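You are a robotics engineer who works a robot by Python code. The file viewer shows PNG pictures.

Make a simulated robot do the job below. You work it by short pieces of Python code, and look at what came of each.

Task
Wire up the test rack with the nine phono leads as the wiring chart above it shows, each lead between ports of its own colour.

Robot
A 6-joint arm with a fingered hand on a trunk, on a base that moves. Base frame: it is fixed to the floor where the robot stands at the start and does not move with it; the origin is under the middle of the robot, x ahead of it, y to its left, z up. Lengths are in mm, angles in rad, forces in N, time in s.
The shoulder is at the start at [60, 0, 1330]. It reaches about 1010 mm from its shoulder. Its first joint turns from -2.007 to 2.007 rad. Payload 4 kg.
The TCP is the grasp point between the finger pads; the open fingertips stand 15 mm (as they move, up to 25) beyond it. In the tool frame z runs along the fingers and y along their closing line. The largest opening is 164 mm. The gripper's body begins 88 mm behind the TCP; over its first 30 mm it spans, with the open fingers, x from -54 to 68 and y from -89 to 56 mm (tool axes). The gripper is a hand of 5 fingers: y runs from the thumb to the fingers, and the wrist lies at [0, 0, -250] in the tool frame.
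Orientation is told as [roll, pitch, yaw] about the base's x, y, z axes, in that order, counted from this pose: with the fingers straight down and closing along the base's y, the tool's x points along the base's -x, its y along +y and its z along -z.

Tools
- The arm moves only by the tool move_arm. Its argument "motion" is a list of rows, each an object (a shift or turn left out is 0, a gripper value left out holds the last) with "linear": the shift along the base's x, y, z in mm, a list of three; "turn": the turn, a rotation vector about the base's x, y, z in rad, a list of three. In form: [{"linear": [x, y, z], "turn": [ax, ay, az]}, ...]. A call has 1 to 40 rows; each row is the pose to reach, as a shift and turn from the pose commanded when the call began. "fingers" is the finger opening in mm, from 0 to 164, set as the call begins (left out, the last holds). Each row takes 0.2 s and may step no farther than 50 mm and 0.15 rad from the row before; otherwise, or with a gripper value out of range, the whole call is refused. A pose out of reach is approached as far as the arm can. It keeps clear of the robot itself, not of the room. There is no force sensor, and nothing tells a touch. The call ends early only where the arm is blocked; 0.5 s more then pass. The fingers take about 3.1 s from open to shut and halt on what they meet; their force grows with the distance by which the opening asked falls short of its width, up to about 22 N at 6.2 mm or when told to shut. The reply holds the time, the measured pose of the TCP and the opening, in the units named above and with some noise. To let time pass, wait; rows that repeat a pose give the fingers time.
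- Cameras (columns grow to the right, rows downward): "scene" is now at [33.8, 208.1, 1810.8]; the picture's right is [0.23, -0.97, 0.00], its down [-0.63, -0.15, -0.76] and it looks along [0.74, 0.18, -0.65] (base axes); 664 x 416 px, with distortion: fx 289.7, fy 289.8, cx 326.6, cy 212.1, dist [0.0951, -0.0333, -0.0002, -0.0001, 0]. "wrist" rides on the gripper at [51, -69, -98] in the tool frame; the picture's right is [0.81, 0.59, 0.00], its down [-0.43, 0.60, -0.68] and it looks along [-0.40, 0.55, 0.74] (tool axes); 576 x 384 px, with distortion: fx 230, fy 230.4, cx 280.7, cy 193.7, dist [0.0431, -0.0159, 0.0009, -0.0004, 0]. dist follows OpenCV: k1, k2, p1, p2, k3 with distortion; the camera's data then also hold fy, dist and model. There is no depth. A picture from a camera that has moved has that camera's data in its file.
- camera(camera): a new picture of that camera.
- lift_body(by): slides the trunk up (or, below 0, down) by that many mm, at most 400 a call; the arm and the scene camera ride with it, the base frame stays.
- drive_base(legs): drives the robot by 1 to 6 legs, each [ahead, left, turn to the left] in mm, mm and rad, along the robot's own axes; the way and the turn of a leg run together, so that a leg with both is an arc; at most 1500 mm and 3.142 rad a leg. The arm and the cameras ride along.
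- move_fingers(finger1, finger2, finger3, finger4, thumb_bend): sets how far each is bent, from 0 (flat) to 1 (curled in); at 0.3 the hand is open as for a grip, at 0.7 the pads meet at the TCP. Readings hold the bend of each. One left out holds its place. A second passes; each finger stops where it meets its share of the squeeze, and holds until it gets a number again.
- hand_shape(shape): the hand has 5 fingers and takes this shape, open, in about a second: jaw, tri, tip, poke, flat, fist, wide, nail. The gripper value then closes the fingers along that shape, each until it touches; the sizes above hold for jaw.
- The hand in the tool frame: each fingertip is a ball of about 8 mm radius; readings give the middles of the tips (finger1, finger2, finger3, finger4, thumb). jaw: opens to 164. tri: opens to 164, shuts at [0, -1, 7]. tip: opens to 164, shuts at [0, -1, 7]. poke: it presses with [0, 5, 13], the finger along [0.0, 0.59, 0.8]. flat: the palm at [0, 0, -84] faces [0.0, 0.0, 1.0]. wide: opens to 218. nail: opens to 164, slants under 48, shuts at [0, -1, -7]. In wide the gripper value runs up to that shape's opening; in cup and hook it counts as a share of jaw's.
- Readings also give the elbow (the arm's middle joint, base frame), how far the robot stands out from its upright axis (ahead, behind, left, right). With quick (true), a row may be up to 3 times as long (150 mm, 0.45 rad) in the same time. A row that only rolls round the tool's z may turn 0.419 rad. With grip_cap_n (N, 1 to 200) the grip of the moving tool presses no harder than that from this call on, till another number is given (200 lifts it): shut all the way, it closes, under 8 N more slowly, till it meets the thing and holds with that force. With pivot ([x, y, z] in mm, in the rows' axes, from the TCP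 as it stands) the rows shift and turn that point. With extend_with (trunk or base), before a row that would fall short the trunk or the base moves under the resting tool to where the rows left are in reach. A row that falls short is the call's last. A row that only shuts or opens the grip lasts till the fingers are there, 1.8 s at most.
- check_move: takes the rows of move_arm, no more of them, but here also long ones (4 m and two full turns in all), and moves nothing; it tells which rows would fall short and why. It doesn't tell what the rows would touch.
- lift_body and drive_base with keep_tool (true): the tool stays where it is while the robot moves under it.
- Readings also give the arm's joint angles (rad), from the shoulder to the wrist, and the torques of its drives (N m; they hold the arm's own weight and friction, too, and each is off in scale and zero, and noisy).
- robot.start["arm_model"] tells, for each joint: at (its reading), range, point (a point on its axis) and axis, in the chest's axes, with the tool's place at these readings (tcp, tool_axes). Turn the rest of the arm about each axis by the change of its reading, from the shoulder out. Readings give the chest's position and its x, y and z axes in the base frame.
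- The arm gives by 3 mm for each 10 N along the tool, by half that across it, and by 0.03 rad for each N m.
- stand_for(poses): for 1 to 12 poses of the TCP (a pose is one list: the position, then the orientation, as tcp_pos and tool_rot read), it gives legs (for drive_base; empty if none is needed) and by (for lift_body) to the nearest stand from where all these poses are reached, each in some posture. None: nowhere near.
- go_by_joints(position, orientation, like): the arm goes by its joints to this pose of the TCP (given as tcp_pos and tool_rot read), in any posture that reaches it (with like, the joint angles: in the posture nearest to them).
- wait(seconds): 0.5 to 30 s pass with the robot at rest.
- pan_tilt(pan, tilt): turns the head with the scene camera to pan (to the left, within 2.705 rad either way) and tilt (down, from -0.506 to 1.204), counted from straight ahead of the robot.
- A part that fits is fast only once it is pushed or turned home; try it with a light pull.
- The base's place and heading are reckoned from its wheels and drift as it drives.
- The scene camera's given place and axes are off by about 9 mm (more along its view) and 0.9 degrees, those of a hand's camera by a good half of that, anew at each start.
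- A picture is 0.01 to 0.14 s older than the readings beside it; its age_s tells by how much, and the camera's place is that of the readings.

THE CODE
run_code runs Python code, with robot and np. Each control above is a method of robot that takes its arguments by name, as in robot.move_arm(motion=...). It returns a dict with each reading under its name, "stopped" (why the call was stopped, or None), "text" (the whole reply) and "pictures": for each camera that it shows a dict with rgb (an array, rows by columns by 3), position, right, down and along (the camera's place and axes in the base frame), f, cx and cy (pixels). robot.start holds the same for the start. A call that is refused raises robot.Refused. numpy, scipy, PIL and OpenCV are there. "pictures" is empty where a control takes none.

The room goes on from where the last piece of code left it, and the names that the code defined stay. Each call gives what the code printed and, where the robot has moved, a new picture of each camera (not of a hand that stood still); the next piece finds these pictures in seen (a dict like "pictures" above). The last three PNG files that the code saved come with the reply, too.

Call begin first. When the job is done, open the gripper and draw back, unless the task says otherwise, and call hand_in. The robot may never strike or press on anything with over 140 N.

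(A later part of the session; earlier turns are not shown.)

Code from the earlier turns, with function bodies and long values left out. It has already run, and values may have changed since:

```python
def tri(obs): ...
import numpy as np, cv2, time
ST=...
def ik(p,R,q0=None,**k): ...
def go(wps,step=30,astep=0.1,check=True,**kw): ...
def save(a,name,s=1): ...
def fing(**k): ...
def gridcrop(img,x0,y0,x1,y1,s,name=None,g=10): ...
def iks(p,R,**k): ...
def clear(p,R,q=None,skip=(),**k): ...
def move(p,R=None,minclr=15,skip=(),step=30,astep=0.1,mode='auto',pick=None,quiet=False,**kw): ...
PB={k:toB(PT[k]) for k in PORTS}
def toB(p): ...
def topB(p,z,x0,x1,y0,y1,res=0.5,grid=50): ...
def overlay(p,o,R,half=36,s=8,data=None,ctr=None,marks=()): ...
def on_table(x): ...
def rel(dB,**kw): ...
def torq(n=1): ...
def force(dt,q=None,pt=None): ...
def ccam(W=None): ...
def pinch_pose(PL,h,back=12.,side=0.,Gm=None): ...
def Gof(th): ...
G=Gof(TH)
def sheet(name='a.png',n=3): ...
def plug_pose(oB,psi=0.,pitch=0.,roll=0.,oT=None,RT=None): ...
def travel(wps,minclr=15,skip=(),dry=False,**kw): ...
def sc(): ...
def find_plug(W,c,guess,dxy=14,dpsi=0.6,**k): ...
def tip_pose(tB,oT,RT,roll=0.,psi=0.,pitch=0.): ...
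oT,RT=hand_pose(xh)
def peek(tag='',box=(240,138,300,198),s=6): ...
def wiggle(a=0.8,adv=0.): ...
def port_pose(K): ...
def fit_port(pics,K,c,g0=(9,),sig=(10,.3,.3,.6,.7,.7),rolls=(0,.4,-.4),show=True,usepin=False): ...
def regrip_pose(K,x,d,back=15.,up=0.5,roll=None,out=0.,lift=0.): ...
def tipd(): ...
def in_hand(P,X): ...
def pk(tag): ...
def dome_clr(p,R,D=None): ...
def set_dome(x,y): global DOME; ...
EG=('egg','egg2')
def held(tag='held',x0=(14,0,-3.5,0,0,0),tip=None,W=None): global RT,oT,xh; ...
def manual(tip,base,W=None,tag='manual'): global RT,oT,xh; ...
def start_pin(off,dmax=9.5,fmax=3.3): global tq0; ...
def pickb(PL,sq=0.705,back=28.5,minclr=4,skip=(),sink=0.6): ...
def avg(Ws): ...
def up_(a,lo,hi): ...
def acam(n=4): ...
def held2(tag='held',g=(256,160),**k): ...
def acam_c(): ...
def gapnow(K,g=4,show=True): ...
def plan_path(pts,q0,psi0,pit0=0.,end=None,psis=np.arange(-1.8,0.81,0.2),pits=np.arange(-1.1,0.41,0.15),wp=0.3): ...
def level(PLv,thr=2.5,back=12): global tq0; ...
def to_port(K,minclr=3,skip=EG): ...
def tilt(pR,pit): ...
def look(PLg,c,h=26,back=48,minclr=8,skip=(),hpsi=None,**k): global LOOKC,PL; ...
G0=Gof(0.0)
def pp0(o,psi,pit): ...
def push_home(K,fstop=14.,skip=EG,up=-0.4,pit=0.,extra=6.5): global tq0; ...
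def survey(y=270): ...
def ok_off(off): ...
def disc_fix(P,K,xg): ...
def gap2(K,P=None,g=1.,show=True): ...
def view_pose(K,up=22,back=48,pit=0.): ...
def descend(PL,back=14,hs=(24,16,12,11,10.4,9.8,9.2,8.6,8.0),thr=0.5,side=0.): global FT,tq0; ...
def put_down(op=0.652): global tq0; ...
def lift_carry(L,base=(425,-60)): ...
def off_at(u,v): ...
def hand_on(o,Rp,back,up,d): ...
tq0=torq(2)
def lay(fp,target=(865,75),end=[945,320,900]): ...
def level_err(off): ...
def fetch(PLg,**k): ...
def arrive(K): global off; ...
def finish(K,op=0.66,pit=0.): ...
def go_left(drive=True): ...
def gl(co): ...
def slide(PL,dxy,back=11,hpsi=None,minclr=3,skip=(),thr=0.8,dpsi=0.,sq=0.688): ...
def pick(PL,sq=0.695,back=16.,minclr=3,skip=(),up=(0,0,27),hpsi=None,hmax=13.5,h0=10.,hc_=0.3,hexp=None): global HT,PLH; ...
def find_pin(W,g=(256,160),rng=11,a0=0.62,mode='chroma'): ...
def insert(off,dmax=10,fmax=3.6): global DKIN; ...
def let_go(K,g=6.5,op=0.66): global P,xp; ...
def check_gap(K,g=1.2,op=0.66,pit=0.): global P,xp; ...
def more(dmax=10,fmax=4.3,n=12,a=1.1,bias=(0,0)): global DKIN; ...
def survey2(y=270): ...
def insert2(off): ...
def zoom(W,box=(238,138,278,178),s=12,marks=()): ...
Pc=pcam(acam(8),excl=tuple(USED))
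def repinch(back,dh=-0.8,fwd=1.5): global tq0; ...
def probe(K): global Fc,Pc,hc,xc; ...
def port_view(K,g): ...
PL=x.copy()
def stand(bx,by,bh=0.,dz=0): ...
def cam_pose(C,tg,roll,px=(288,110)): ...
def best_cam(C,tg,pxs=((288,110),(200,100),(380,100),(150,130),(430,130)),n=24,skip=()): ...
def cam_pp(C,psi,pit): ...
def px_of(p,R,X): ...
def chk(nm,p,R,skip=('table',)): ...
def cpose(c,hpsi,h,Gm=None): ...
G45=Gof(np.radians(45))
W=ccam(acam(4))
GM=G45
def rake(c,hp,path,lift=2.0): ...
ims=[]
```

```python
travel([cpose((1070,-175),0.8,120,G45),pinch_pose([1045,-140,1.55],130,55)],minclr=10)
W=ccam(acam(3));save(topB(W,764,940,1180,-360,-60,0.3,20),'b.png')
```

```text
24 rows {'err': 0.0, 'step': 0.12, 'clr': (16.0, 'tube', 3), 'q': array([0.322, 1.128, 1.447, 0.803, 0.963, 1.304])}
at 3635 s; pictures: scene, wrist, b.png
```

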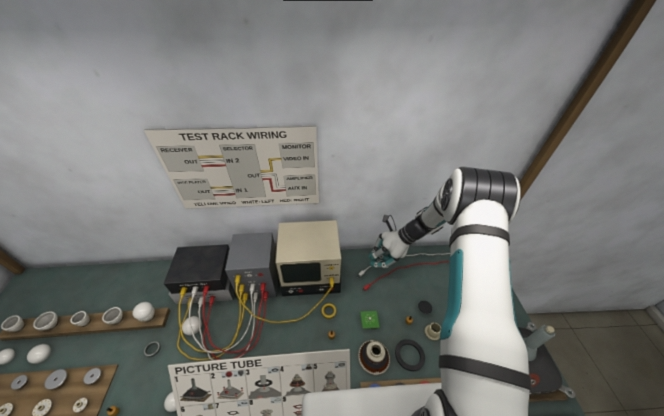

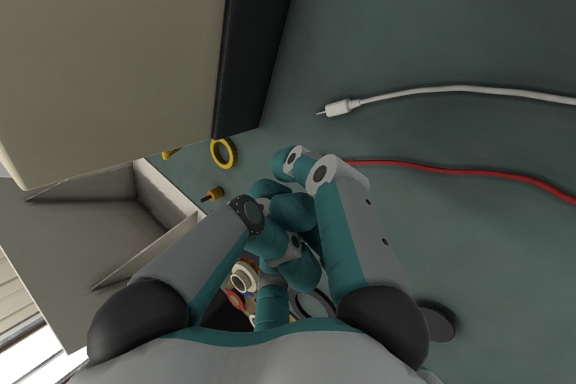

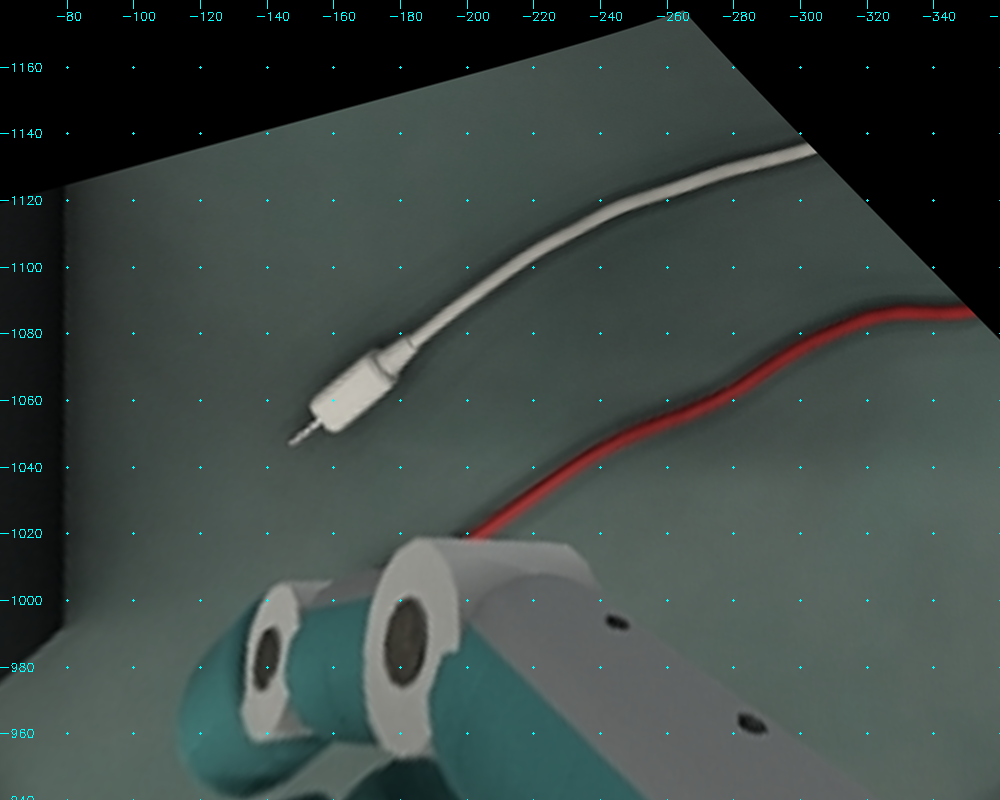

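```python
x,inf,data=find_plug(W,'W',[1055,-157,2.2],usepin=False);print(x,inf);PLw=x.copy()
c=x[:2]-14*np.array([np.cos(x[2]),np.sin(x[2])])
for hp in (1.8,1.9,2.0,2.2):
    chk('tilt %.1f'%hp,*cpose(c,hp,10));chk('   G25',*cpose(c,hp,10,Gof(np.radians(22))))
chk('vert',*cpose(c,x[2]-np.pi,9,G0));chk('vert2',*cpose(c,x[2],9,G0))
```

```text
[1056.292 -158.301    2.263] {'n': 58, 'inl': 57, 'med': 0.19, 'pin': 0, 'po': np.float64(0.0), 's': 0.7}
tilt 1.8 [(array([0.25, 1.55, 0.93, 0.66, 1.11, 1.29]), (16.7, 'wall', 4)), (array([ 0.25,  1.55,  0.93, -2.48, -1.11, -1.85]), (16.7, 'wall', 4))]
   G25 [(array([0.16, 1.39, 1.17, 0.51, 0.8 , 1.43]), (23.8, 'wall', 4)), (array([ 0.16,  1.39,  1.17, -2.63, -0.8 , -1.71]), (23.8, 'wall', 4))]
tilt 1.9 [(array([0.24, 1.59, 0.83, 0.6 , 1.18, 1.28]), (14.7, 'wall', 4)), (array([ 0.24,  1.59,  0.83, -2.54, -1.18, -1.86]), (14.7, 'wall', 4))]
   G25 [(array([0.15, 1.4 , 1.13, 0.46, 0.84, 1.38]), (24.9, 'wall', 4)), (array([ 0.15,  1.4 ,  1.13, -2.68, -0.84, -1.76]), (24.9, 'wall', 4))]
tilt 2.0 [(array([0.22, 1.64, 0.72, 0.55, 1.26, 1.26]), (4.6, 'wall', 3)), (array([ 0.22,  1.64,  0.72, -2.6 , -1.26, -1.88]), (4.6, 'wall', 3))]
   G25 [(array([0.14, 1.42, 1.08, 0.42, 0.89, 1.33]), (26.7, 'wall', 4)), (array([ 0.14,  1.42,  1.08, -2.72, -0.89, -1.81]), (26.7, 'wall', 4))]
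tilt 2.2 []
   G25 [(array([0.13, 1.46, 1.  , 0.34, 0.98, 1.22]), (14.7, 'wall', 3)), (array([ 0.13,  1.46,  1.  , -2.8 , -0.98, -1.92]), (14.7, 'wall', 3))]
vert [(array([ 0.01,  1.3 ,  1.32, -0.  ,  0.52, -1.64]), (41.6, 'mon', 0))]
vert2 [(array([ 0.  ,  1.29,  1.35, -0.  ,  0.5 ,  1.52]), (-1.4, 'mon', 4))]
at 3635 s; pictures: none, as the robot has not moved
```

```python
ims=[];COL='W';K='outW';G22=Gof(np.radians(22));GM=G22
fing(finger1=0.648,finger3=0.648);fing(finger1=0.648,finger3=0.648)
look(PLw,'W',h=40,back=45,hpsi=1.65)
travel([cpose((1058,-180),1.9,50,G22),cpose(c,2.15,34,G22)],minclr=10,skip=('table',))
pick(PL,back=12,hpsi=2.15,h0=9.4,up=(0,0,14),minclr=8);sheet(n=4)
```

```text
plug [1058.28 -158.34    2.29] {'n': 73, 'inl': 60, 'med': 0.29, 'pin': 0, 'po': np.float64(0.0), 's': 0.66}
14 rows {'err': 0.0, 'step': 0.05, 'clr': (18.5, 'wall', 3), 'q': array([0.128, 1.388, 1.085, 0.361, 0.953, 1.251])}
touch at 10.4 [-0.2  0.4  3.7]
down F [-0.3  0.2  4.1] [ 19.4  -6.    6.7 -12.3  15.5   7.2]
shift [ 1.3 -1.1]
before shut [ 0.1 -0.1  0.1]
shut F [-0.6 -1.4  3.5] [12.4 -4.1  7.8 -7.4  9.3  8.9]
up F [-0.  -0.1  0.1] [12.4 -4.1  7.8 -6.5 11.4 10.2]
tipd 24.6
at 3662 s; pictures: scene, wrist, a.png
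```

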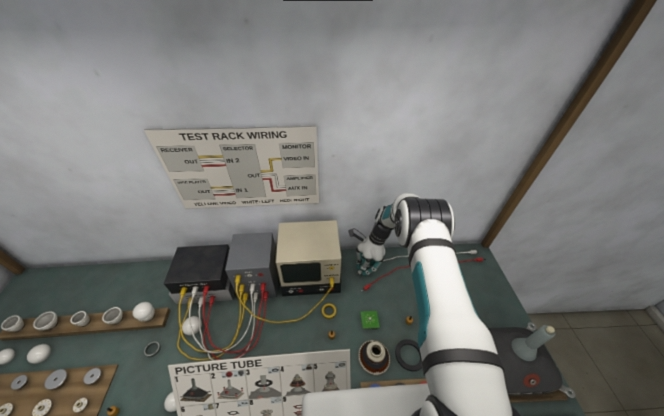

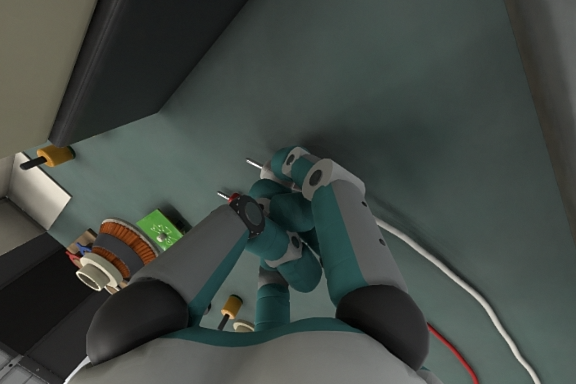

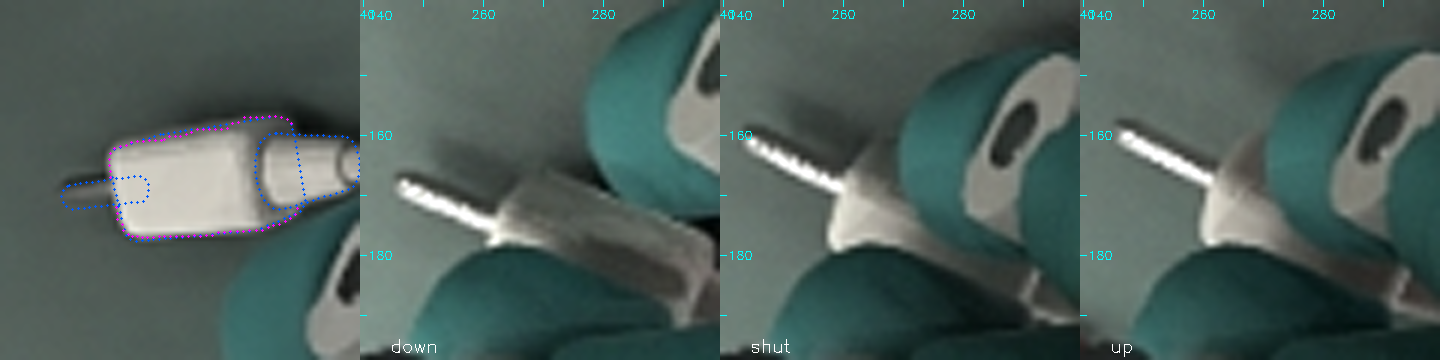

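```python
ims=[]
travel([cpose((1068,-155),1.8,25,G22),cpose((1069,-140),1.45,22,G22)],minclr=8,skip=('table',),vmax=10);peek('turned');print(tipd())
put_down();peek('put');rel([0,-10,40]);GM=None
PLg=[1070.5,-128,1.45]
move(*pinch_pose(PLg,60,48),minclr=10,skip=('table',))
look(PLg,'W');sheet(n=4)
```

```text
16 rows {'err': 0.1, 'step': 0.03, 'clr': (17.1, 'wall', 3), 'q': array([0.116, 1.295, 1.352, 0.713, 0.611, 1.601])}
turned F [ 0.1 -0.7  2.3] [12.4 -4.1  7.8 -6.5 11.4 10.2]
24.560537453402763
put down at 14.2 [ 0.4 -0.4  1.4]
put F [0.4 0.2 0.1] [ 16.7  -6.    6.1 -10.6  14.6   5.4]
move [1064.7 -176.1  827.9] {'err': 0.0, 'step': 0.14, 'clr': (25.6, 'wall', 4), 'q': array([0.286, 1.299, 1.328, 0.914, 0.877, 1.313])}
plug [1068.7  -124.58    1.57] {'n': 75, 'inl': 73, 'med': 0.14, 'pin': 0, 'po': np.float64(0.0), 's': 0.48}
at 3674 s; pictures: scene, wrist, a.png
```

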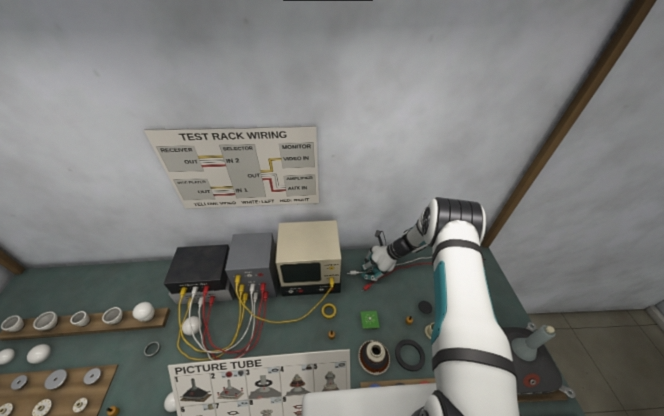

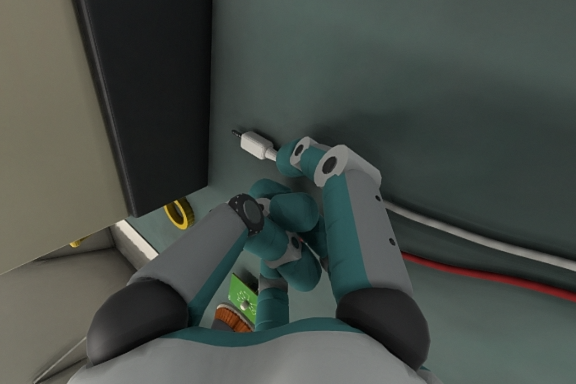

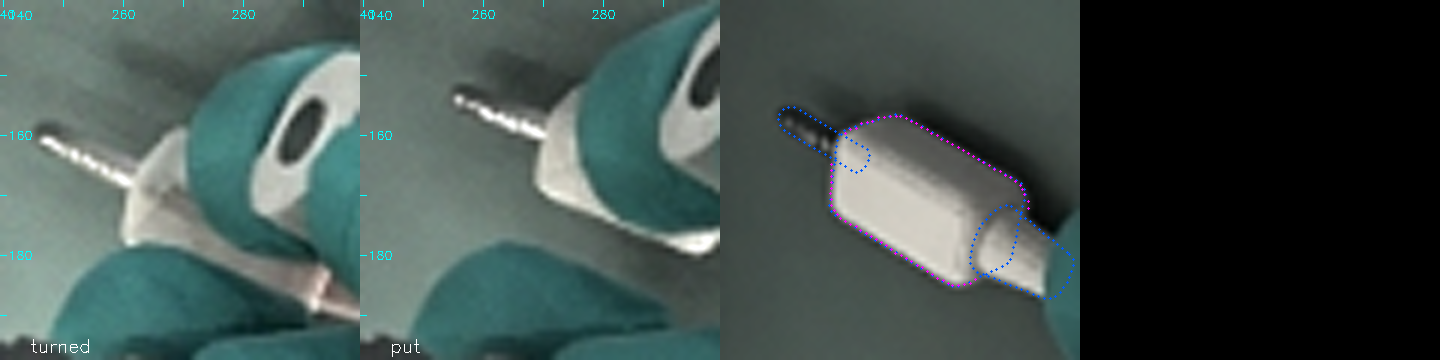

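```python
ims=[];fing(finger1=0.648,finger3=0.648)
pick(PL,minclr=8);inf=held2(g=(252,157),mode='bright');print(G.T@RT[:,0]);sheet(n=4)
```

```text
touch at 11.1 [0.7 0.6 2. ]
down F [0.8 1.5 2. ] [ 19.6  -5.6   5.9 -11.9  18.4   6.1]
shift [ 0.9 -1.2]
before shut [ 0.  -0.1  0.2]
shut F [ 0.  -1.7  2.4] [11.2 -3.5  8.2 -7.5  9.3  9.6]
up F [ 0.1 -0.1 -0. ] [12.1 -3.5  9.2 -7.5  9.3  9.6]
tipd 23.4
pin [244.9 153.4] {'s': 0.082, 'amp': -0.058, 'rms': 3.59, 'ang': 0.5}
held [17.74 -0.3  -5.36  0.16 -0.03 -0.27] [15.25 -0.08 -3.82  0.16 -0.26 -0.68] {'n': 25, 'inl': 20, 'med': 0.16, 'pin': 0, 'po': np.float64(0.0)} tip px [246.5 154.1]
[0.986 0.011 0.167]
at 3694 s; pictures: scene, wrist, a.png
```

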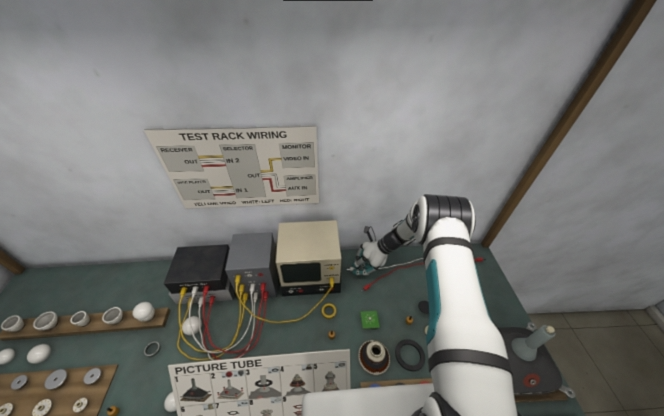

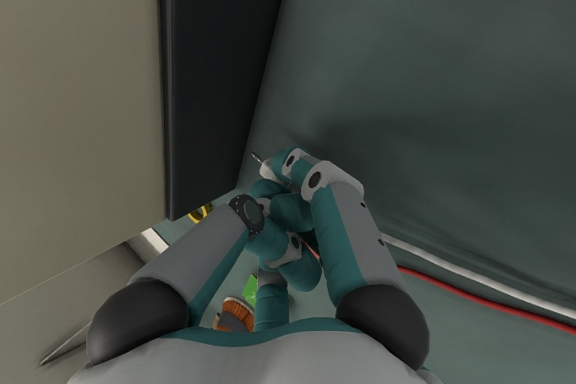

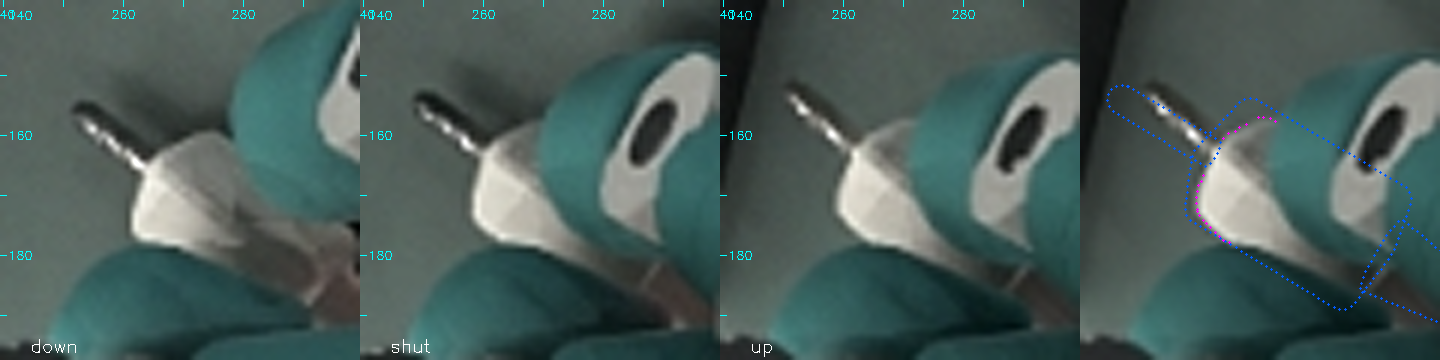

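```python
ims=[];repinch(16,dh=-0.5,fwd=2.2);peek('up');sheet(n=4)
```

```text
open F [ 0.1  0.2 -0.3] [14.5 -4.8  6.4 -9.5 13.4  5.6]
shut F [ 0.7 -0.3  2.3] [11.6 -3.8  9.2 -8.   9.9  8.1]
tipd 23.8
up F [-0.  -0.1 -0.1] [11.8 -2.2  9.9 -7.4 11.9  8.8]
at 3704 s; pictures: scene, wrist, a.png
```

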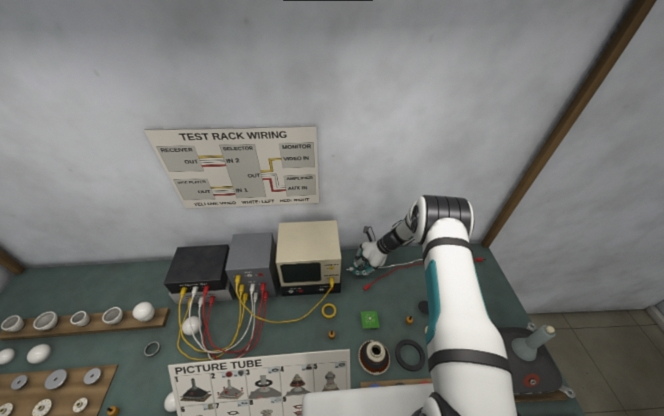

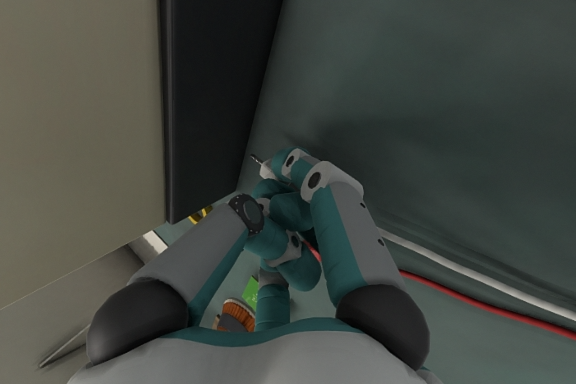

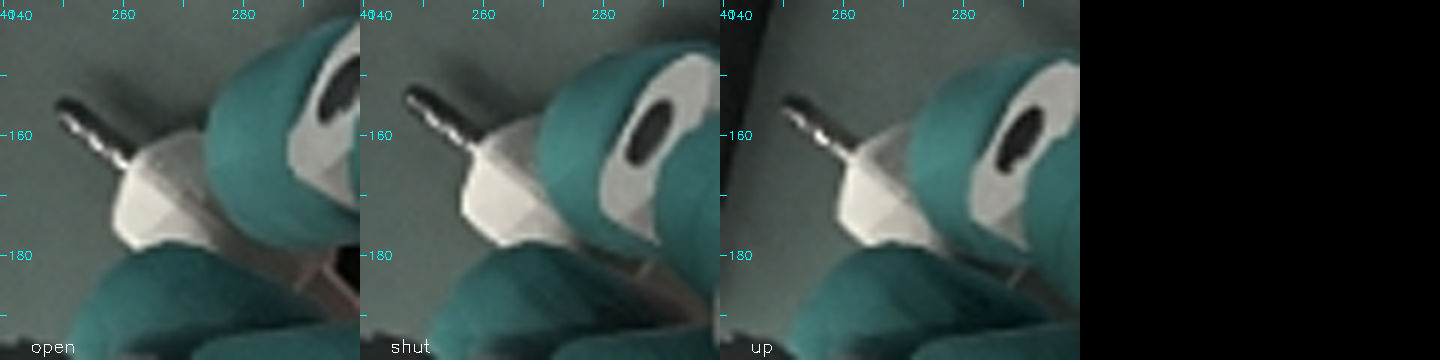

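```python
ims=[];W=acam(4);manual((250.3,154.0),(261.3,162.8),W);print(G.T@RT[:,0]);sheet(n=1)
L=[plug_pose([1072,-190,900],1.55,-0.2),plug_pose([1075,-290,1120],1.5,-0.55),plug_pose([1070,-370,1300],1.55,-0.7),plug_pose([1020,-350,1380],2.3,-0.85),plug_pose([985,-330,1390],3.14,-0.95),plug_pose([900,-220,1380],-1.4,-0.55),plug_pose([885,-20,1350],-1.0,-0.25)]
for i in range(1,8): travel(L[:i],skip=('table',),dry=True)
```

```text
manual [17.18 -0.07 -3.6   0.05 -0.07 -0.08] [18.51 -0.15 -4.21  0.01 -0.   -0.16] {'n': 23, 'inl': 23, 'med': 0.08, 'pin': 0, 'po': np.float64(0.0)} tip px [251.6 155. ]
[1.    0.001 0.007]
11 rows {'err': 0.1, 'step': 0.05, 'clr': (18.5, 'wall', 4), 'q': array([0.248, 1.067, 1.43 , 0.62 , 0.852, 1.52 ])}
22 rows {'err': 0.1, 'step': 0.05, 'clr': (14.3, 'wall', 4), 'q': array([0.265, 0.639, 1.478, 0.129, 1.048, 1.951])}
31 rows {'err': 0.0, 'step': 0.05, 'clr': (14.5, 'wall', 4), 'q': array([ 0.329,  0.524,  1.193, -0.035,  1.413,  1.908])}
42 rows {'err': 0.0, 'step': 0.06, 'clr': (14.4, 'wall', 4), 'q': array([ 0.291,  0.23 ,  1.421, -0.102,  1.333,  1.207])}
54 rows {'err': 0.0, 'step': 0.08, 'clr': (14.4, 'wall', 4), 'q': array([0.368, 0.032, 1.65 , 0.106, 1.191, 0.248])}
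80 rows {'err': 3.4, 'step': 0.08, 'clr': (14.4, 'wall', 4), 'q': array([ 0.052, -0.099,  1.794, -0.112,  1.414, -1.138])}
89 rows {'err': 3.2, 'step': 0.08, 'clr': (14.4, 'wall', 4), 'q': array([-0.608, -0.06 ,  1.882, -0.423,  1.36 , -0.795])}
at 3704 s; pictures: a.png
```

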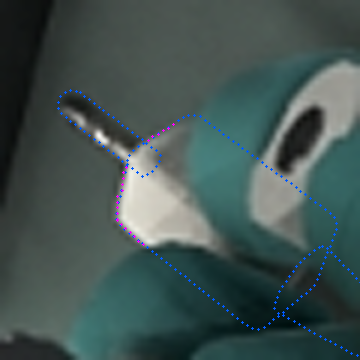

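```python
ims=[]
b0=16-2.2
go([pinch_pose(PLH,HT+6,b0)],step=8);tq0=torq(2);go([pinch_pose(PLH,HT+0.6,b0)],step=3)
fing(finger1=0.675,finger3=0.675);fing(finger1=0.65,finger3=0.65);rel([0,0,16],step=6)
look(PLH,'W');pick(PL,back=14.5,minclr=8,hexp=11.1);sheet(n=4)
```

```text
plug [1067.71 -118.44    1.6 ] {'n': 75, 'inl': 75, 'med': 0.18, 'pin': 0, 'po': np.float64(0.0), 's': 0.56}
touch at 9.8 [0.7 0.5 3.7]
down F [ 0.7 -0.1  3.8] [ 16.7  -5.3   7.2 -10.5  14.7   7. ]
before shut [0.6 0.2 1.2]
shut F [-0.2 -1.6  2.7] [11.6 -3.9  8.5 -7.7  9.5  8.3]
up F [ 0.  -0.2  0.1] [11.9 -5.   7.5 -6.5 11.2  9.1]
tipd 24.6
at 3733 s; pictures: scene, wrist, a.png
```

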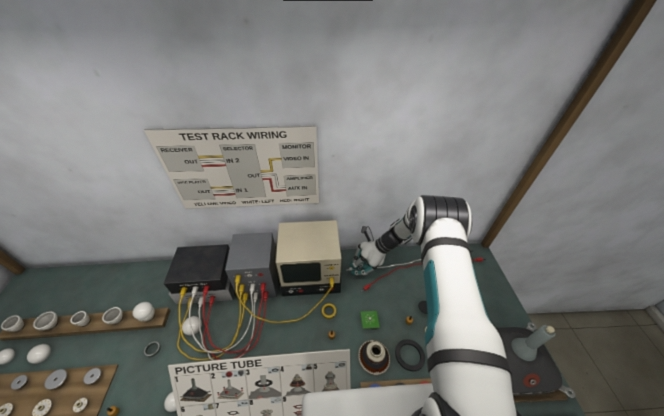

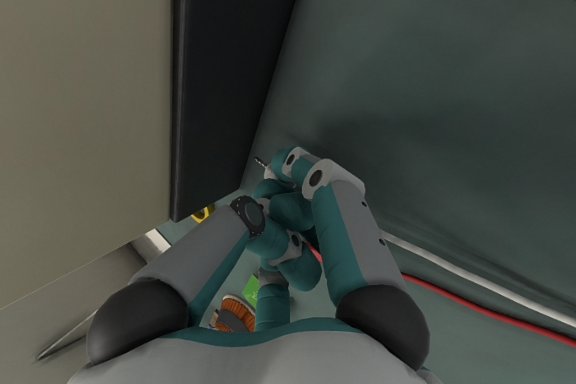

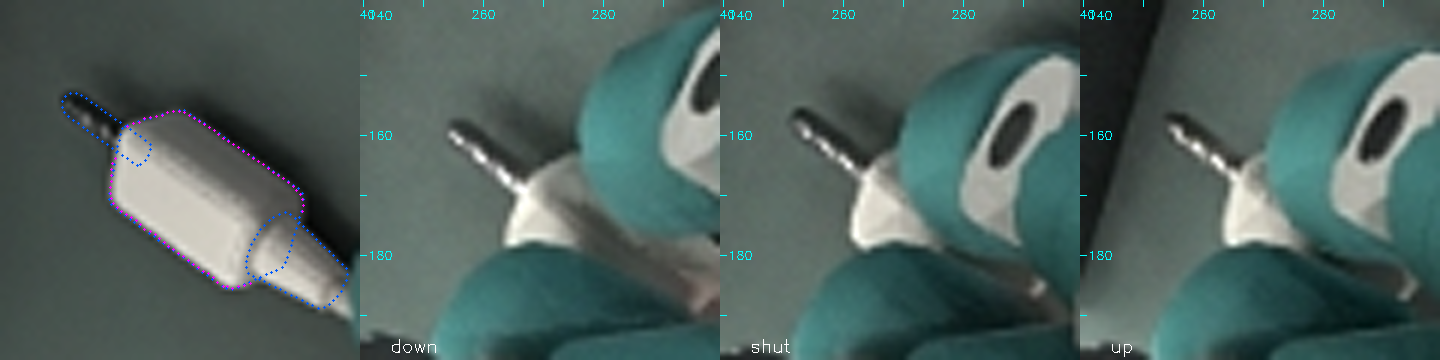

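```python
ims=[];W=acam(4);manual((254.3,157.0),(265,165.3),W);print(G.T@RT[:,0])
L=[plug_pose([1070,-190,900],1.55,-0.2),plug_pose([1070,-290,1120],1.5,-0.55),plug_pose([1060,-365,1300],1.55,-0.7),plug_pose([1010,-350,1380],2.3,-0.85),plug_pose([975,-330,1385],3.14,-0.95),plug_pose([890,-220,1370],-1.4,-0.6),plug_pose([880,-20,1345],-1.0,-0.28)]
travel(L,skip=('table',),dry=True)
travel(L[:2],skip=('table',),vmax=18,minclr=12);peek('1120');print(tipd());assert tipd()>22
travel(L[2:4],vmax=18,minclr=12);peek('1380');print(tipd());sheet()
```

```text
manual [13.76 -0.06 -3.89 -0.02  0.   -0.09] [13.97 -0.16 -4.67  0.    0.03 -0.15] {'n': 13, 'inl': 13, 'med': 0.14, 'pin': 0, 'po': np.float64(0.0)} tip px [255.6 157.9]
[ 1.     0.03  -0.004]
89 rows {'err': 0.0, 'step': 0.08, 'clr': (19.4, 'wall', 4), 'q': array([-0.598, -0.074,  1.9  , -0.394,  1.348, -0.809])}
26 rows {'err': 0.0, 'step': 0.05, 'clr': (19.3, 'wall', 4), 'q': array([0.268, 0.623, 1.502, 0.13 , 1.04 , 1.947])}
1120 F [-1.4  1.9  0.9] [11.9 -5.   7.5 -6.5 11.2  9.1]
24.56745815097687
27 rows {'err': 0.1, 'step': 0.07, 'clr': (19.4, 'wall', 4), 'q': array([ 0.296,  0.201,  1.457, -0.101,  1.325,  1.203])}
1380 F [-2.8  3.5  2.5] [11.9 -5.   7.5 -6.5 11.2  9.1]
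24.56745815097687
at 3745 s; pictures: scene, wrist, a.png
```

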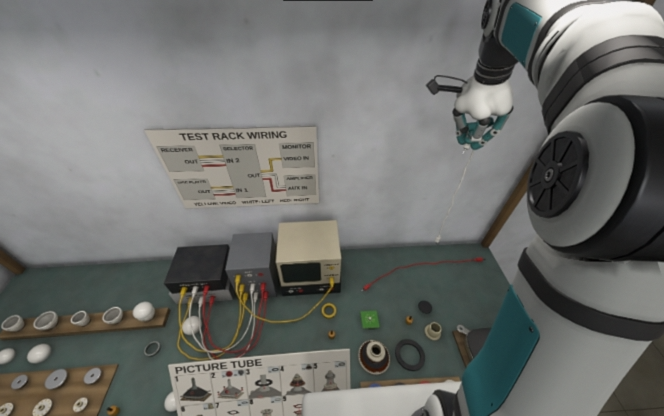

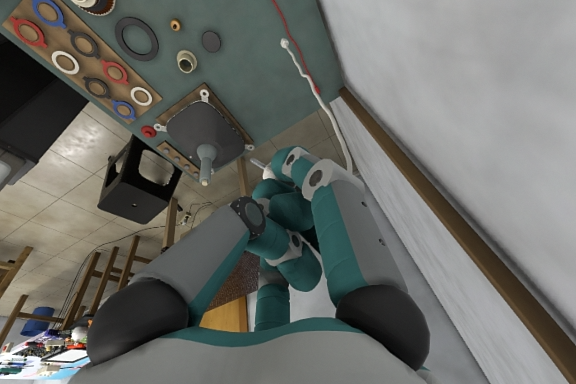

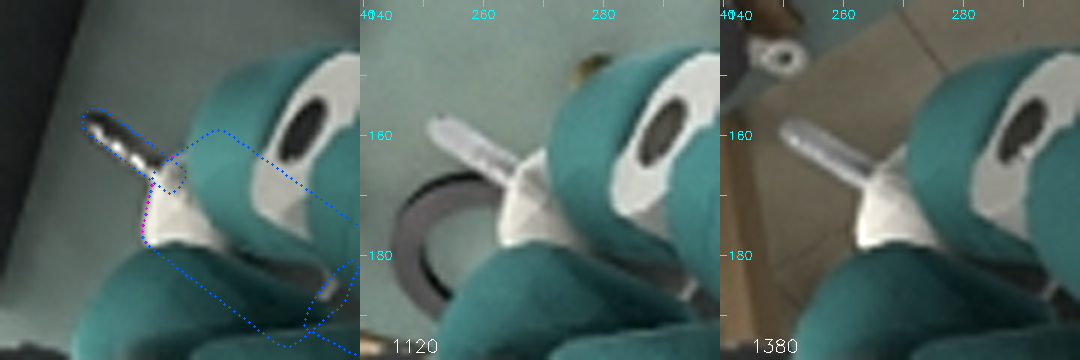

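```python
ims=[]
travel(L[4:6],vmax=18);torq(2);peek('turned');print(tipd())
W=ccam(acam(3));save(topB(W,764,720,1000,-150,350,0.5,50),'b.png')
```

```text
43 rows {'err': 0.1, 'step': 0.08, 'clr': (85.3, 'lamp', 'arm'), 'q': array([ 0.084, -0.114,  1.83 , -0.062,  1.41 , -1.176])}
turned F [-2.9  2.7  5.3] [11.9 -5.   7.5 -6.5 11.2  9.1]
24.56745815097687
at 3760 s; pictures: scene, wrist, b.png
```

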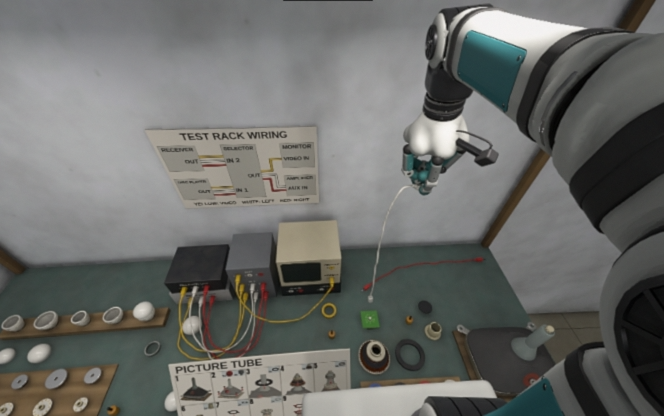

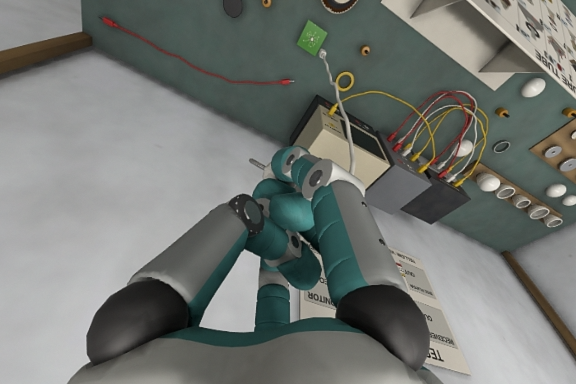

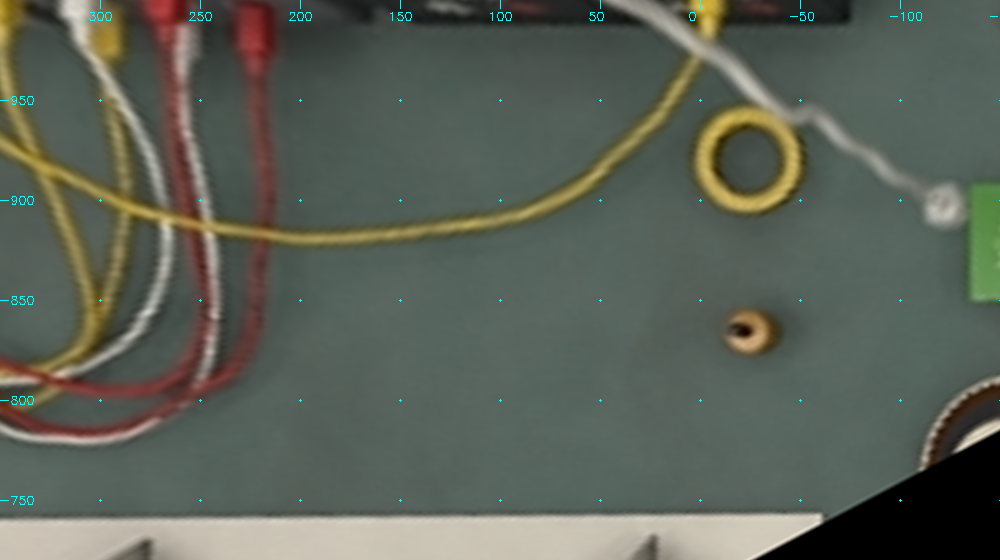

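```python
S=sc()
fp,e=tri([(W,324,54),(S,370,298)]);print(toB(fp),e)
save(np.hstack([gridcrop(W['rgb'],320,70,450,170,5),gridcrop(S['rgb'],220,260,350,360,5)]),'z.png')
for b in [(424,-172,0),(425,-110,0)]:
  k=stand(*b)
  for x_ in (820,840):
    for ps in (-0.9,-1.3,-1.7,-2.0):
        p,R=pinch_pose([x_,55,ps],10,16);s=[q for q in iks(p,R,**k) if q[4]>0]
        print(b,x_,ps,[(q.round(2),clear(p,R,q,skip=('table',),**k)) for q in s])
```

```text
[ 869.797 -148.551  941.734] [0.5, 0.5]
(424, -172, 0) 820 -0.9 [(array([-1.  ,  1.26,  1.78, -1.12,  0.7 ,  0.48]), (-49.9, 'sign', 3))]
(424, -172, 0) 820 -1.3 [(array([-0.93,  1.3 ,  1.59, -0.72,  0.83,  0.36]), (-1.3, 'sign', 4))]
(424, -172, 0) 820 -1.7 [(array([-0.84,  1.36,  1.42, -0.44,  0.98,  0.38]), (20.2, 'sign', 4))]
(424, -172, 0) 820 -2.0 [(array([-0.75,  1.39,  1.32, -0.27,  1.07,  0.45]), (40.7, 'sel', 3))]
(424, -172, 0) 840 -0.9 [(array([-0.96,  1.26,  1.75, -1.13,  0.71,  0.44]), (-29.9, 'sign', 3))]
(424, -172, 0) 840 -1.3 [(array([-0.9 ,  1.31,  1.55, -0.72,  0.85,  0.33]), (18.7, 'sign', 4))]
(424, -172, 0) 840 -1.7 [(array([-0.81,  1.38,  1.36, -0.44,  1.01,  0.35]), (40.2, 'sign', 4))]
(424, -172, 0) 840 -2.0 [(array([-0.73,  1.42,  1.25, -0.28,  1.11,  0.42]), (20.9, 'sel', 3))]
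(425, -110, 0) 820 -0.9 [(array([-0.91,  1.24,  1.92, -1.35,  0.66,  0.66]), (-49.9, 'sign', 3))]
(425, -110, 0) 820 -1.3 [(array([-0.85,  1.26,  1.75, -0.87,  0.74,  0.47]), (-1.3, 'sign', 4))]
(425, -110, 0) 820 -1.7 [(array([-0.75,  1.3 ,  1.58, -0.54,  0.87,  0.42]), (20.2, 'sign', 4))]
(425, -110, 0) 820 -2.0 [(array([-0.67,  1.33,  1.48, -0.35,  0.96,  0.45]), (40.7, 'sel', 3))]
(425, -110, 0) 840 -0.9 [(array([-0.87,  1.24,  1.89, -1.36,  0.66,  0.61]), (-29.9, 'sign', 3))]
(425, -110, 0) 840 -1.3 [(array([-0.82,  1.27,  1.71, -0.87,  0.76,  0.43]), (18.7, 'sign', 4))]
(425, -110, 0) 840 -1.7 [(array([-0.72,  1.32,  1.53, -0.54,  0.9 ,  0.38]), (40.2, 'sign', 4))]
(425, -110, 0) 840 -2.0 [(array([-0.64,  1.35,  1.42, -0.36,  1.  ,  0.42]), (20.9, 'sel', 3))]
at 3760 s; pictures: z.png
```

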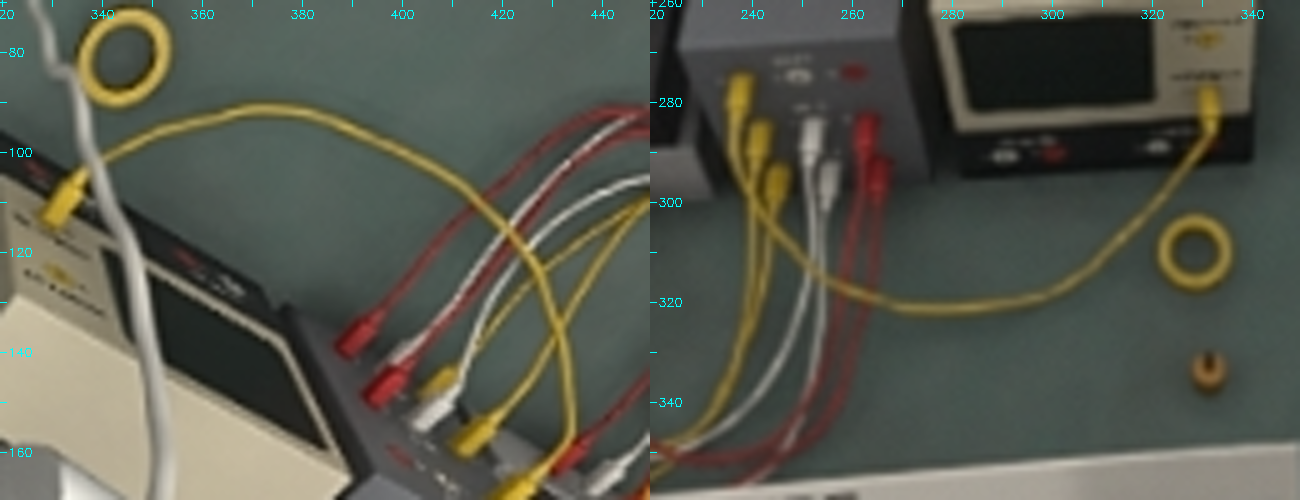

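```python
sp=np.array([(237,293),(241,302),(246,309),(252,314.5),(260,318.5),(270,321),(280,321.3),(292,320),(302,317.5),(309,313.5),(316,306),(323,298),(329,290)])
spf=np.vstack([sp[i]+(sp[i+1]-sp[i])*t for i in range(len(sp)-1) for t in np.arange(0,1,.1)])
for uv in [(345,99),(355,95),(365,92.3),(375,91.3),(385,93),(395,97.5),(405,102.5),(415,109),(424,118),(431,134)]:
    r=sorted([(tri([(W,*uv),(S,*s)])[1][0],tuple(toB(tri([(W,*uv),(S,*s)])[0]).round())) for s in spf]);print(uv,r[0],r[2])
```

```text
(345, 99) (0.1, (np.float64(943.0), np.float64(-16.0), np.float64(837.0))) (0.3, (np.float64(1016.0), np.float64(104.0), np.float64(501.0)))
(355, 95) (0.0, (np.float64(926.0), np.float64(8.0), np.float64(817.0))) (0.2, (np.float64(958.0), np.float64(75.0), np.float64(643.0)))
(365, 92.3) (0.0, (np.float64(904.0), np.float64(18.0), np.float64(839.0))) (0.1, (np.float64(920.0), np.float64(61.0), np.float64(734.0)))
(375, 91.3) (0.0, (np.float64(879.0), np.float64(5.0), np.float64(915.0))) (0.2, (np.float64(879.0), np.float64(3.0), np.float64(921.0)))
(385, 93) (0.0, (np.float64(859.0), np.float64(-20.0), np.float64(1014.0))) (0.3, (np.float64(859.0), np.float64(-22.0), np.float64(1018.0)))
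(395, 97.5) (0.3, (np.float64(882.0), np.float64(122.0), np.float64(791.0))) (1.4, (np.float64(884.0), np.float64(126.0), np.float64(785.0)))
(405, 102.5) (0.1, (np.float64(878.0), np.float64(150.0), np.float64(803.0))) (1.2, (np.float64(879.0), np.float64(154.0), np.float64(798.0)))
(415, 109) (0.5, (np.float64(875.0), np.float64(178.0), np.float64(820.0))) (1.8, (np.float64(874.0), np.float64(175.0), np.float64(824.0)))
(424, 118) (0.0, (np.float64(880.0), np.float64(209.0), np.float64(838.0))) (1.3, (np.float64(881.0), np.float64(211.0), np.float64(836.0)))
(431, 134) (0.2, (np.float64(899.0), np.float64(245.0), np.float64(866.0))) (1.6, (np.float64(900.0), np.float64(246.0), np.float64(866.0)))
at 3760 s; pictures: none, as the robot has not moved
```

```python
ims=[]
travel(L[6:7],vmax=14);torq(3);peek('over');print(tipd());sheet()
```

```text
20 rows {'err': 0.0, 'step': 0.05, 'clr': (91.7, 'lamp', 'arm'), 'q': array([-0.594, -0.066,  1.894, -0.393,  1.346, -0.812])}
over F [-5.7  3.   4.4] [11.9 -5.   7.5 -6.5 11.2  9.1]
24.56745815097687
at 3767 s; pictures: scene, wrist, a.png
```

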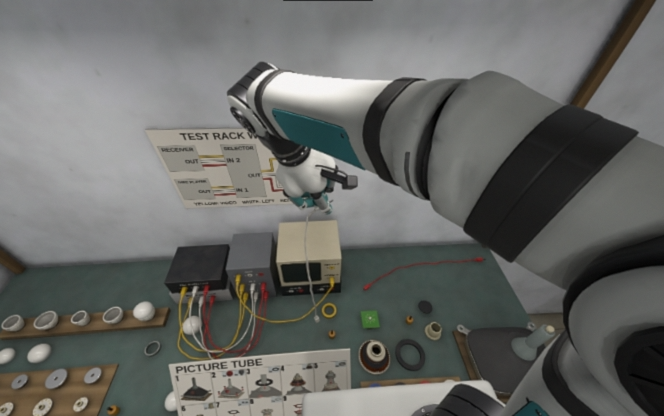

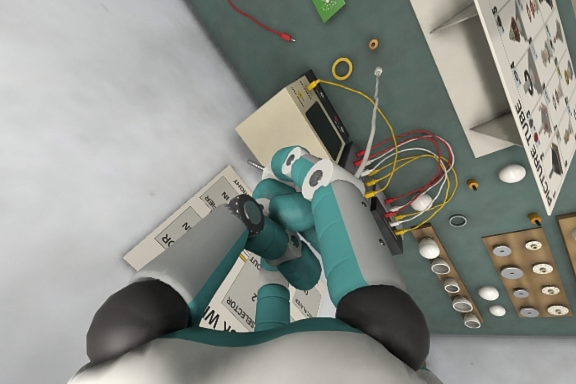

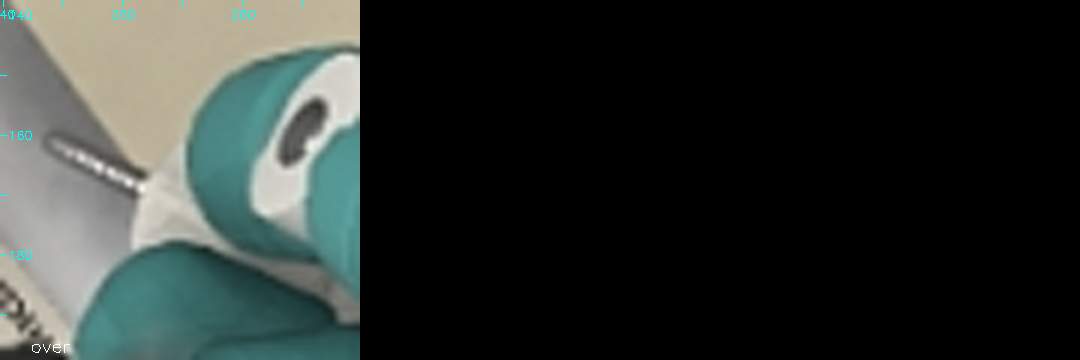

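```python
ims=[]
fp,e=tri([(ccam(),378,72),(sc(),317,318)]);fp=toB(fp);print(fp,e);fp[2]=min(fp[2],902)
lay(fp,target=(850,62),end=[945,265,950]);W=acam(4);save(zoom(W,(236,144,276,184),18),'z.png')
```

```text
[839.899  15.146 890.823] [0.7, 0.7]
offset [ -40.   35. -454.]
39 rows {'err': 0.0, 'step': 0.04, 'clr': (43.4, 'sel', 14), 'q': array([-0.999,  0.959,  1.583, -1.085,  0.737, -0.316])}
laid F [-6.9 -1.3  2.5] [11.9 -5.   7.5 -6.5 11.2  9.1]
24.56745815097687
at 3776 s; pictures: scene, wrist, z.png
```

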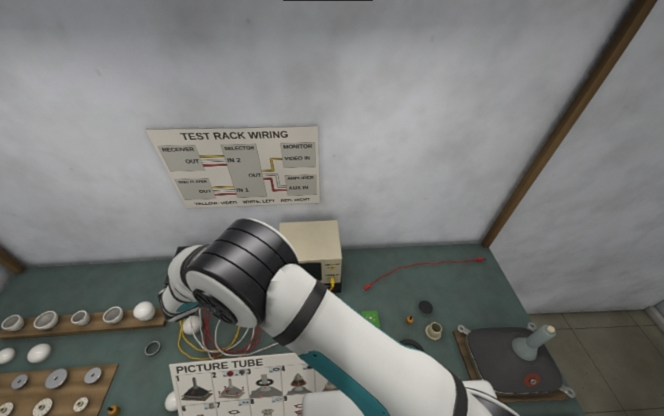

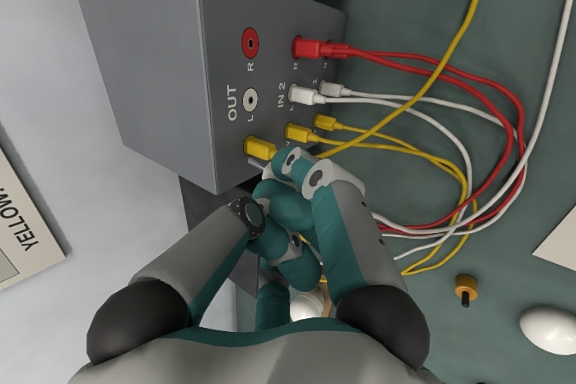

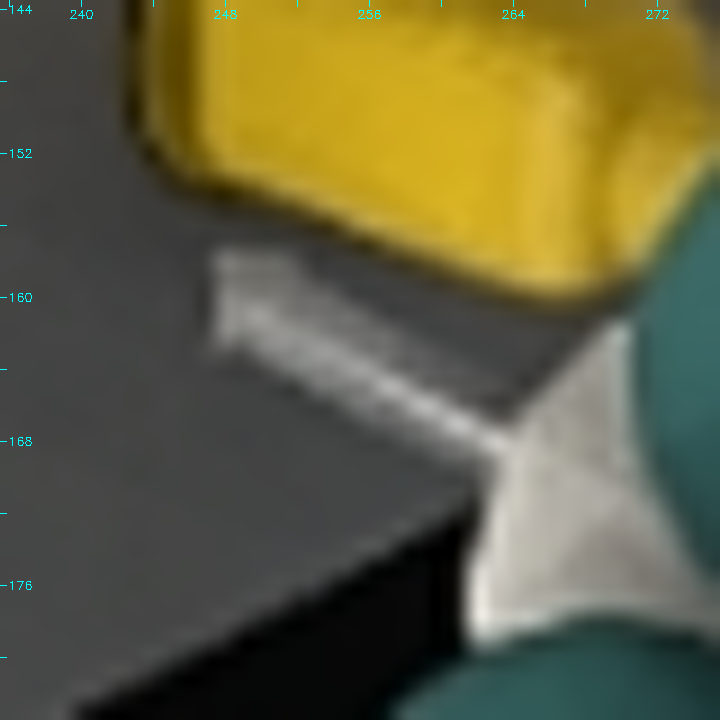

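```python
ims=[];manual((247.3,160.3),(263,168.2),W);a=G.T@RT[:,0];print(a);sheet(n=1)
for d in (-12,0,10):
    p,R=tip_pose(PB[K]+[d,0,0],oT,RT);q,e=ik(p,R);print(d,q.round(2),e<0.1,clear(p,R,q))
```

```text
manual [14.5  -0.12 -4.15  0.19  0.04 -0.15] [13.49 -0.13 -4.16  0.25 -0.02 -0.18] {'n': 15, 'inl': 15, 'med': 0.09, 'pin': 0, 'po': np.float64(0.0)} tip px [248.9 161.1]
[0.969 0.027 0.245]
-12 [-0.82  0.91  1.68 -0.88  0.41 -0.86] True (21.2, 'sel', 10)
0 [-0.81  0.93  1.65 -0.85  0.41 -0.9 ] True (10.5, 'sel', 10)
10 [-0.8   0.94  1.62 -0.82  0.42 -0.94] True (3.4, 'sel', 10)
at 3776 s; pictures: a.png
```

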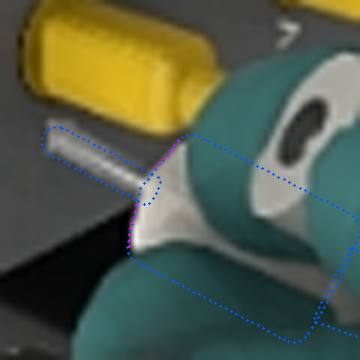

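```python
ims=[]
travel([tip_pose([960,240,948],oT,RT),tip_pose([972,234,930],oT,RT)],minclr=4,skip=EG,vmax=10)
arrive(K);print(Pc['d']);sheet()
```

```text
13 rows {'err': 0.1, 'step': 0.14, 'clr': (31.3, 'sel', 10), 'q': array([-0.832,  0.881,  1.703, -0.865,  0.415, -0.866])}
there F [-8.2 -2.   7.8] [11.9 -5.   7.5 -6.5 11.2  9.1]
pnp ['outR', 'outW'] [ 0.6  1.5 -0.2 -0.2 -0.   0.4] res 0.03
contact after 5.5 [-1.   -0.06  0.65]
disc [ 0.  -0.6  0.8] 0.8 tip px [249.7 161.5] offset [-1.6  4.3  3.9] model [-2.2  2.1  6.8]
level err [-0.3  2.2]
[-0.939  2.472  0.455]
at 3793 s; pictures: scene, wrist, z.png, a.png
```

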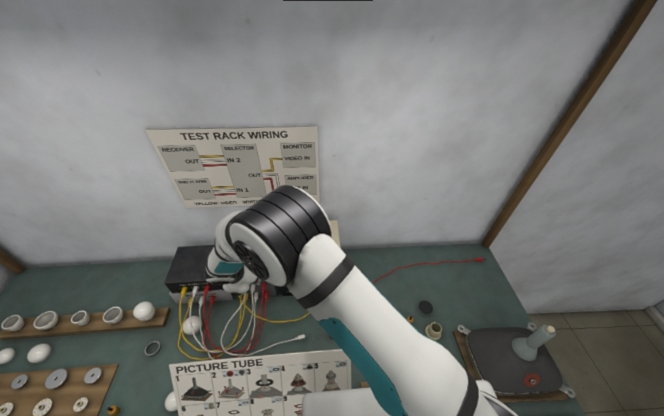

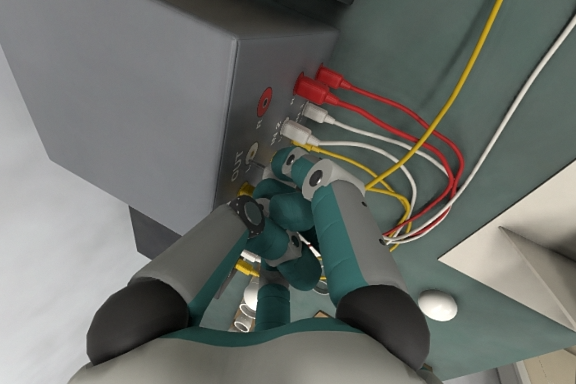

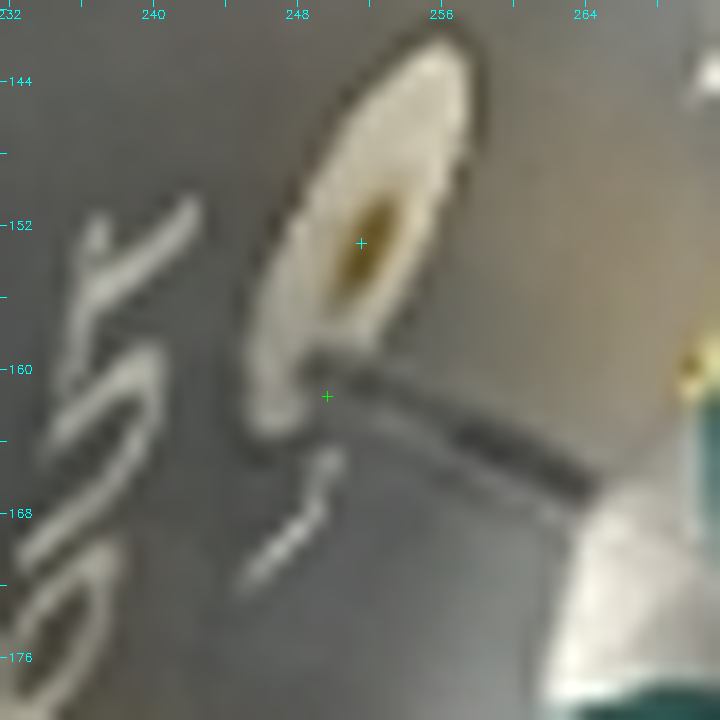

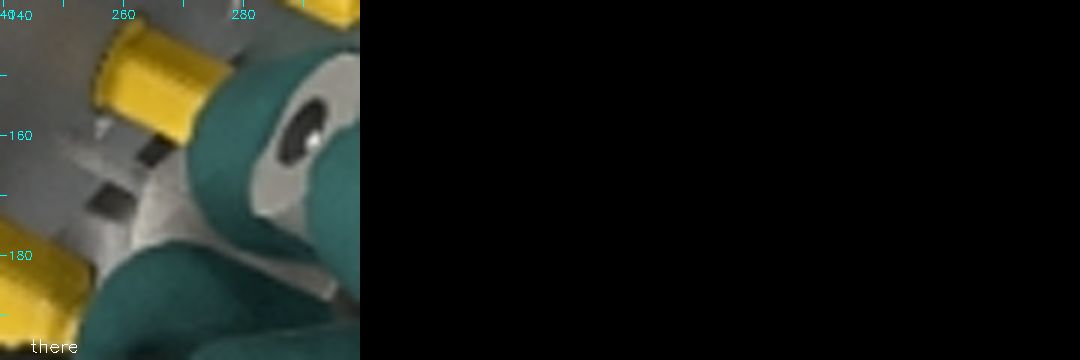

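```python
ims=[];off=off_at(250.0,161.2)
rel([-2.5,0,0]);rel([0,-off[1]+1.0,-off[2]-0.0+3.0]);off=probe(K);print(level_err(off))
```

```text
offset [-1.6  4.2  3.5]
contact after 1.5 [-0.57  0.11 -0.3 ]
disc [ 0.  -0.2  0.3] 0.84 tip px [249.3 161.4] offset [-1.6  3.3  1. ] model [-3.7 -1.4  7.2]
[-2.948  5.615]
at 3799 s; pictures: scene, wrist, z.png
```

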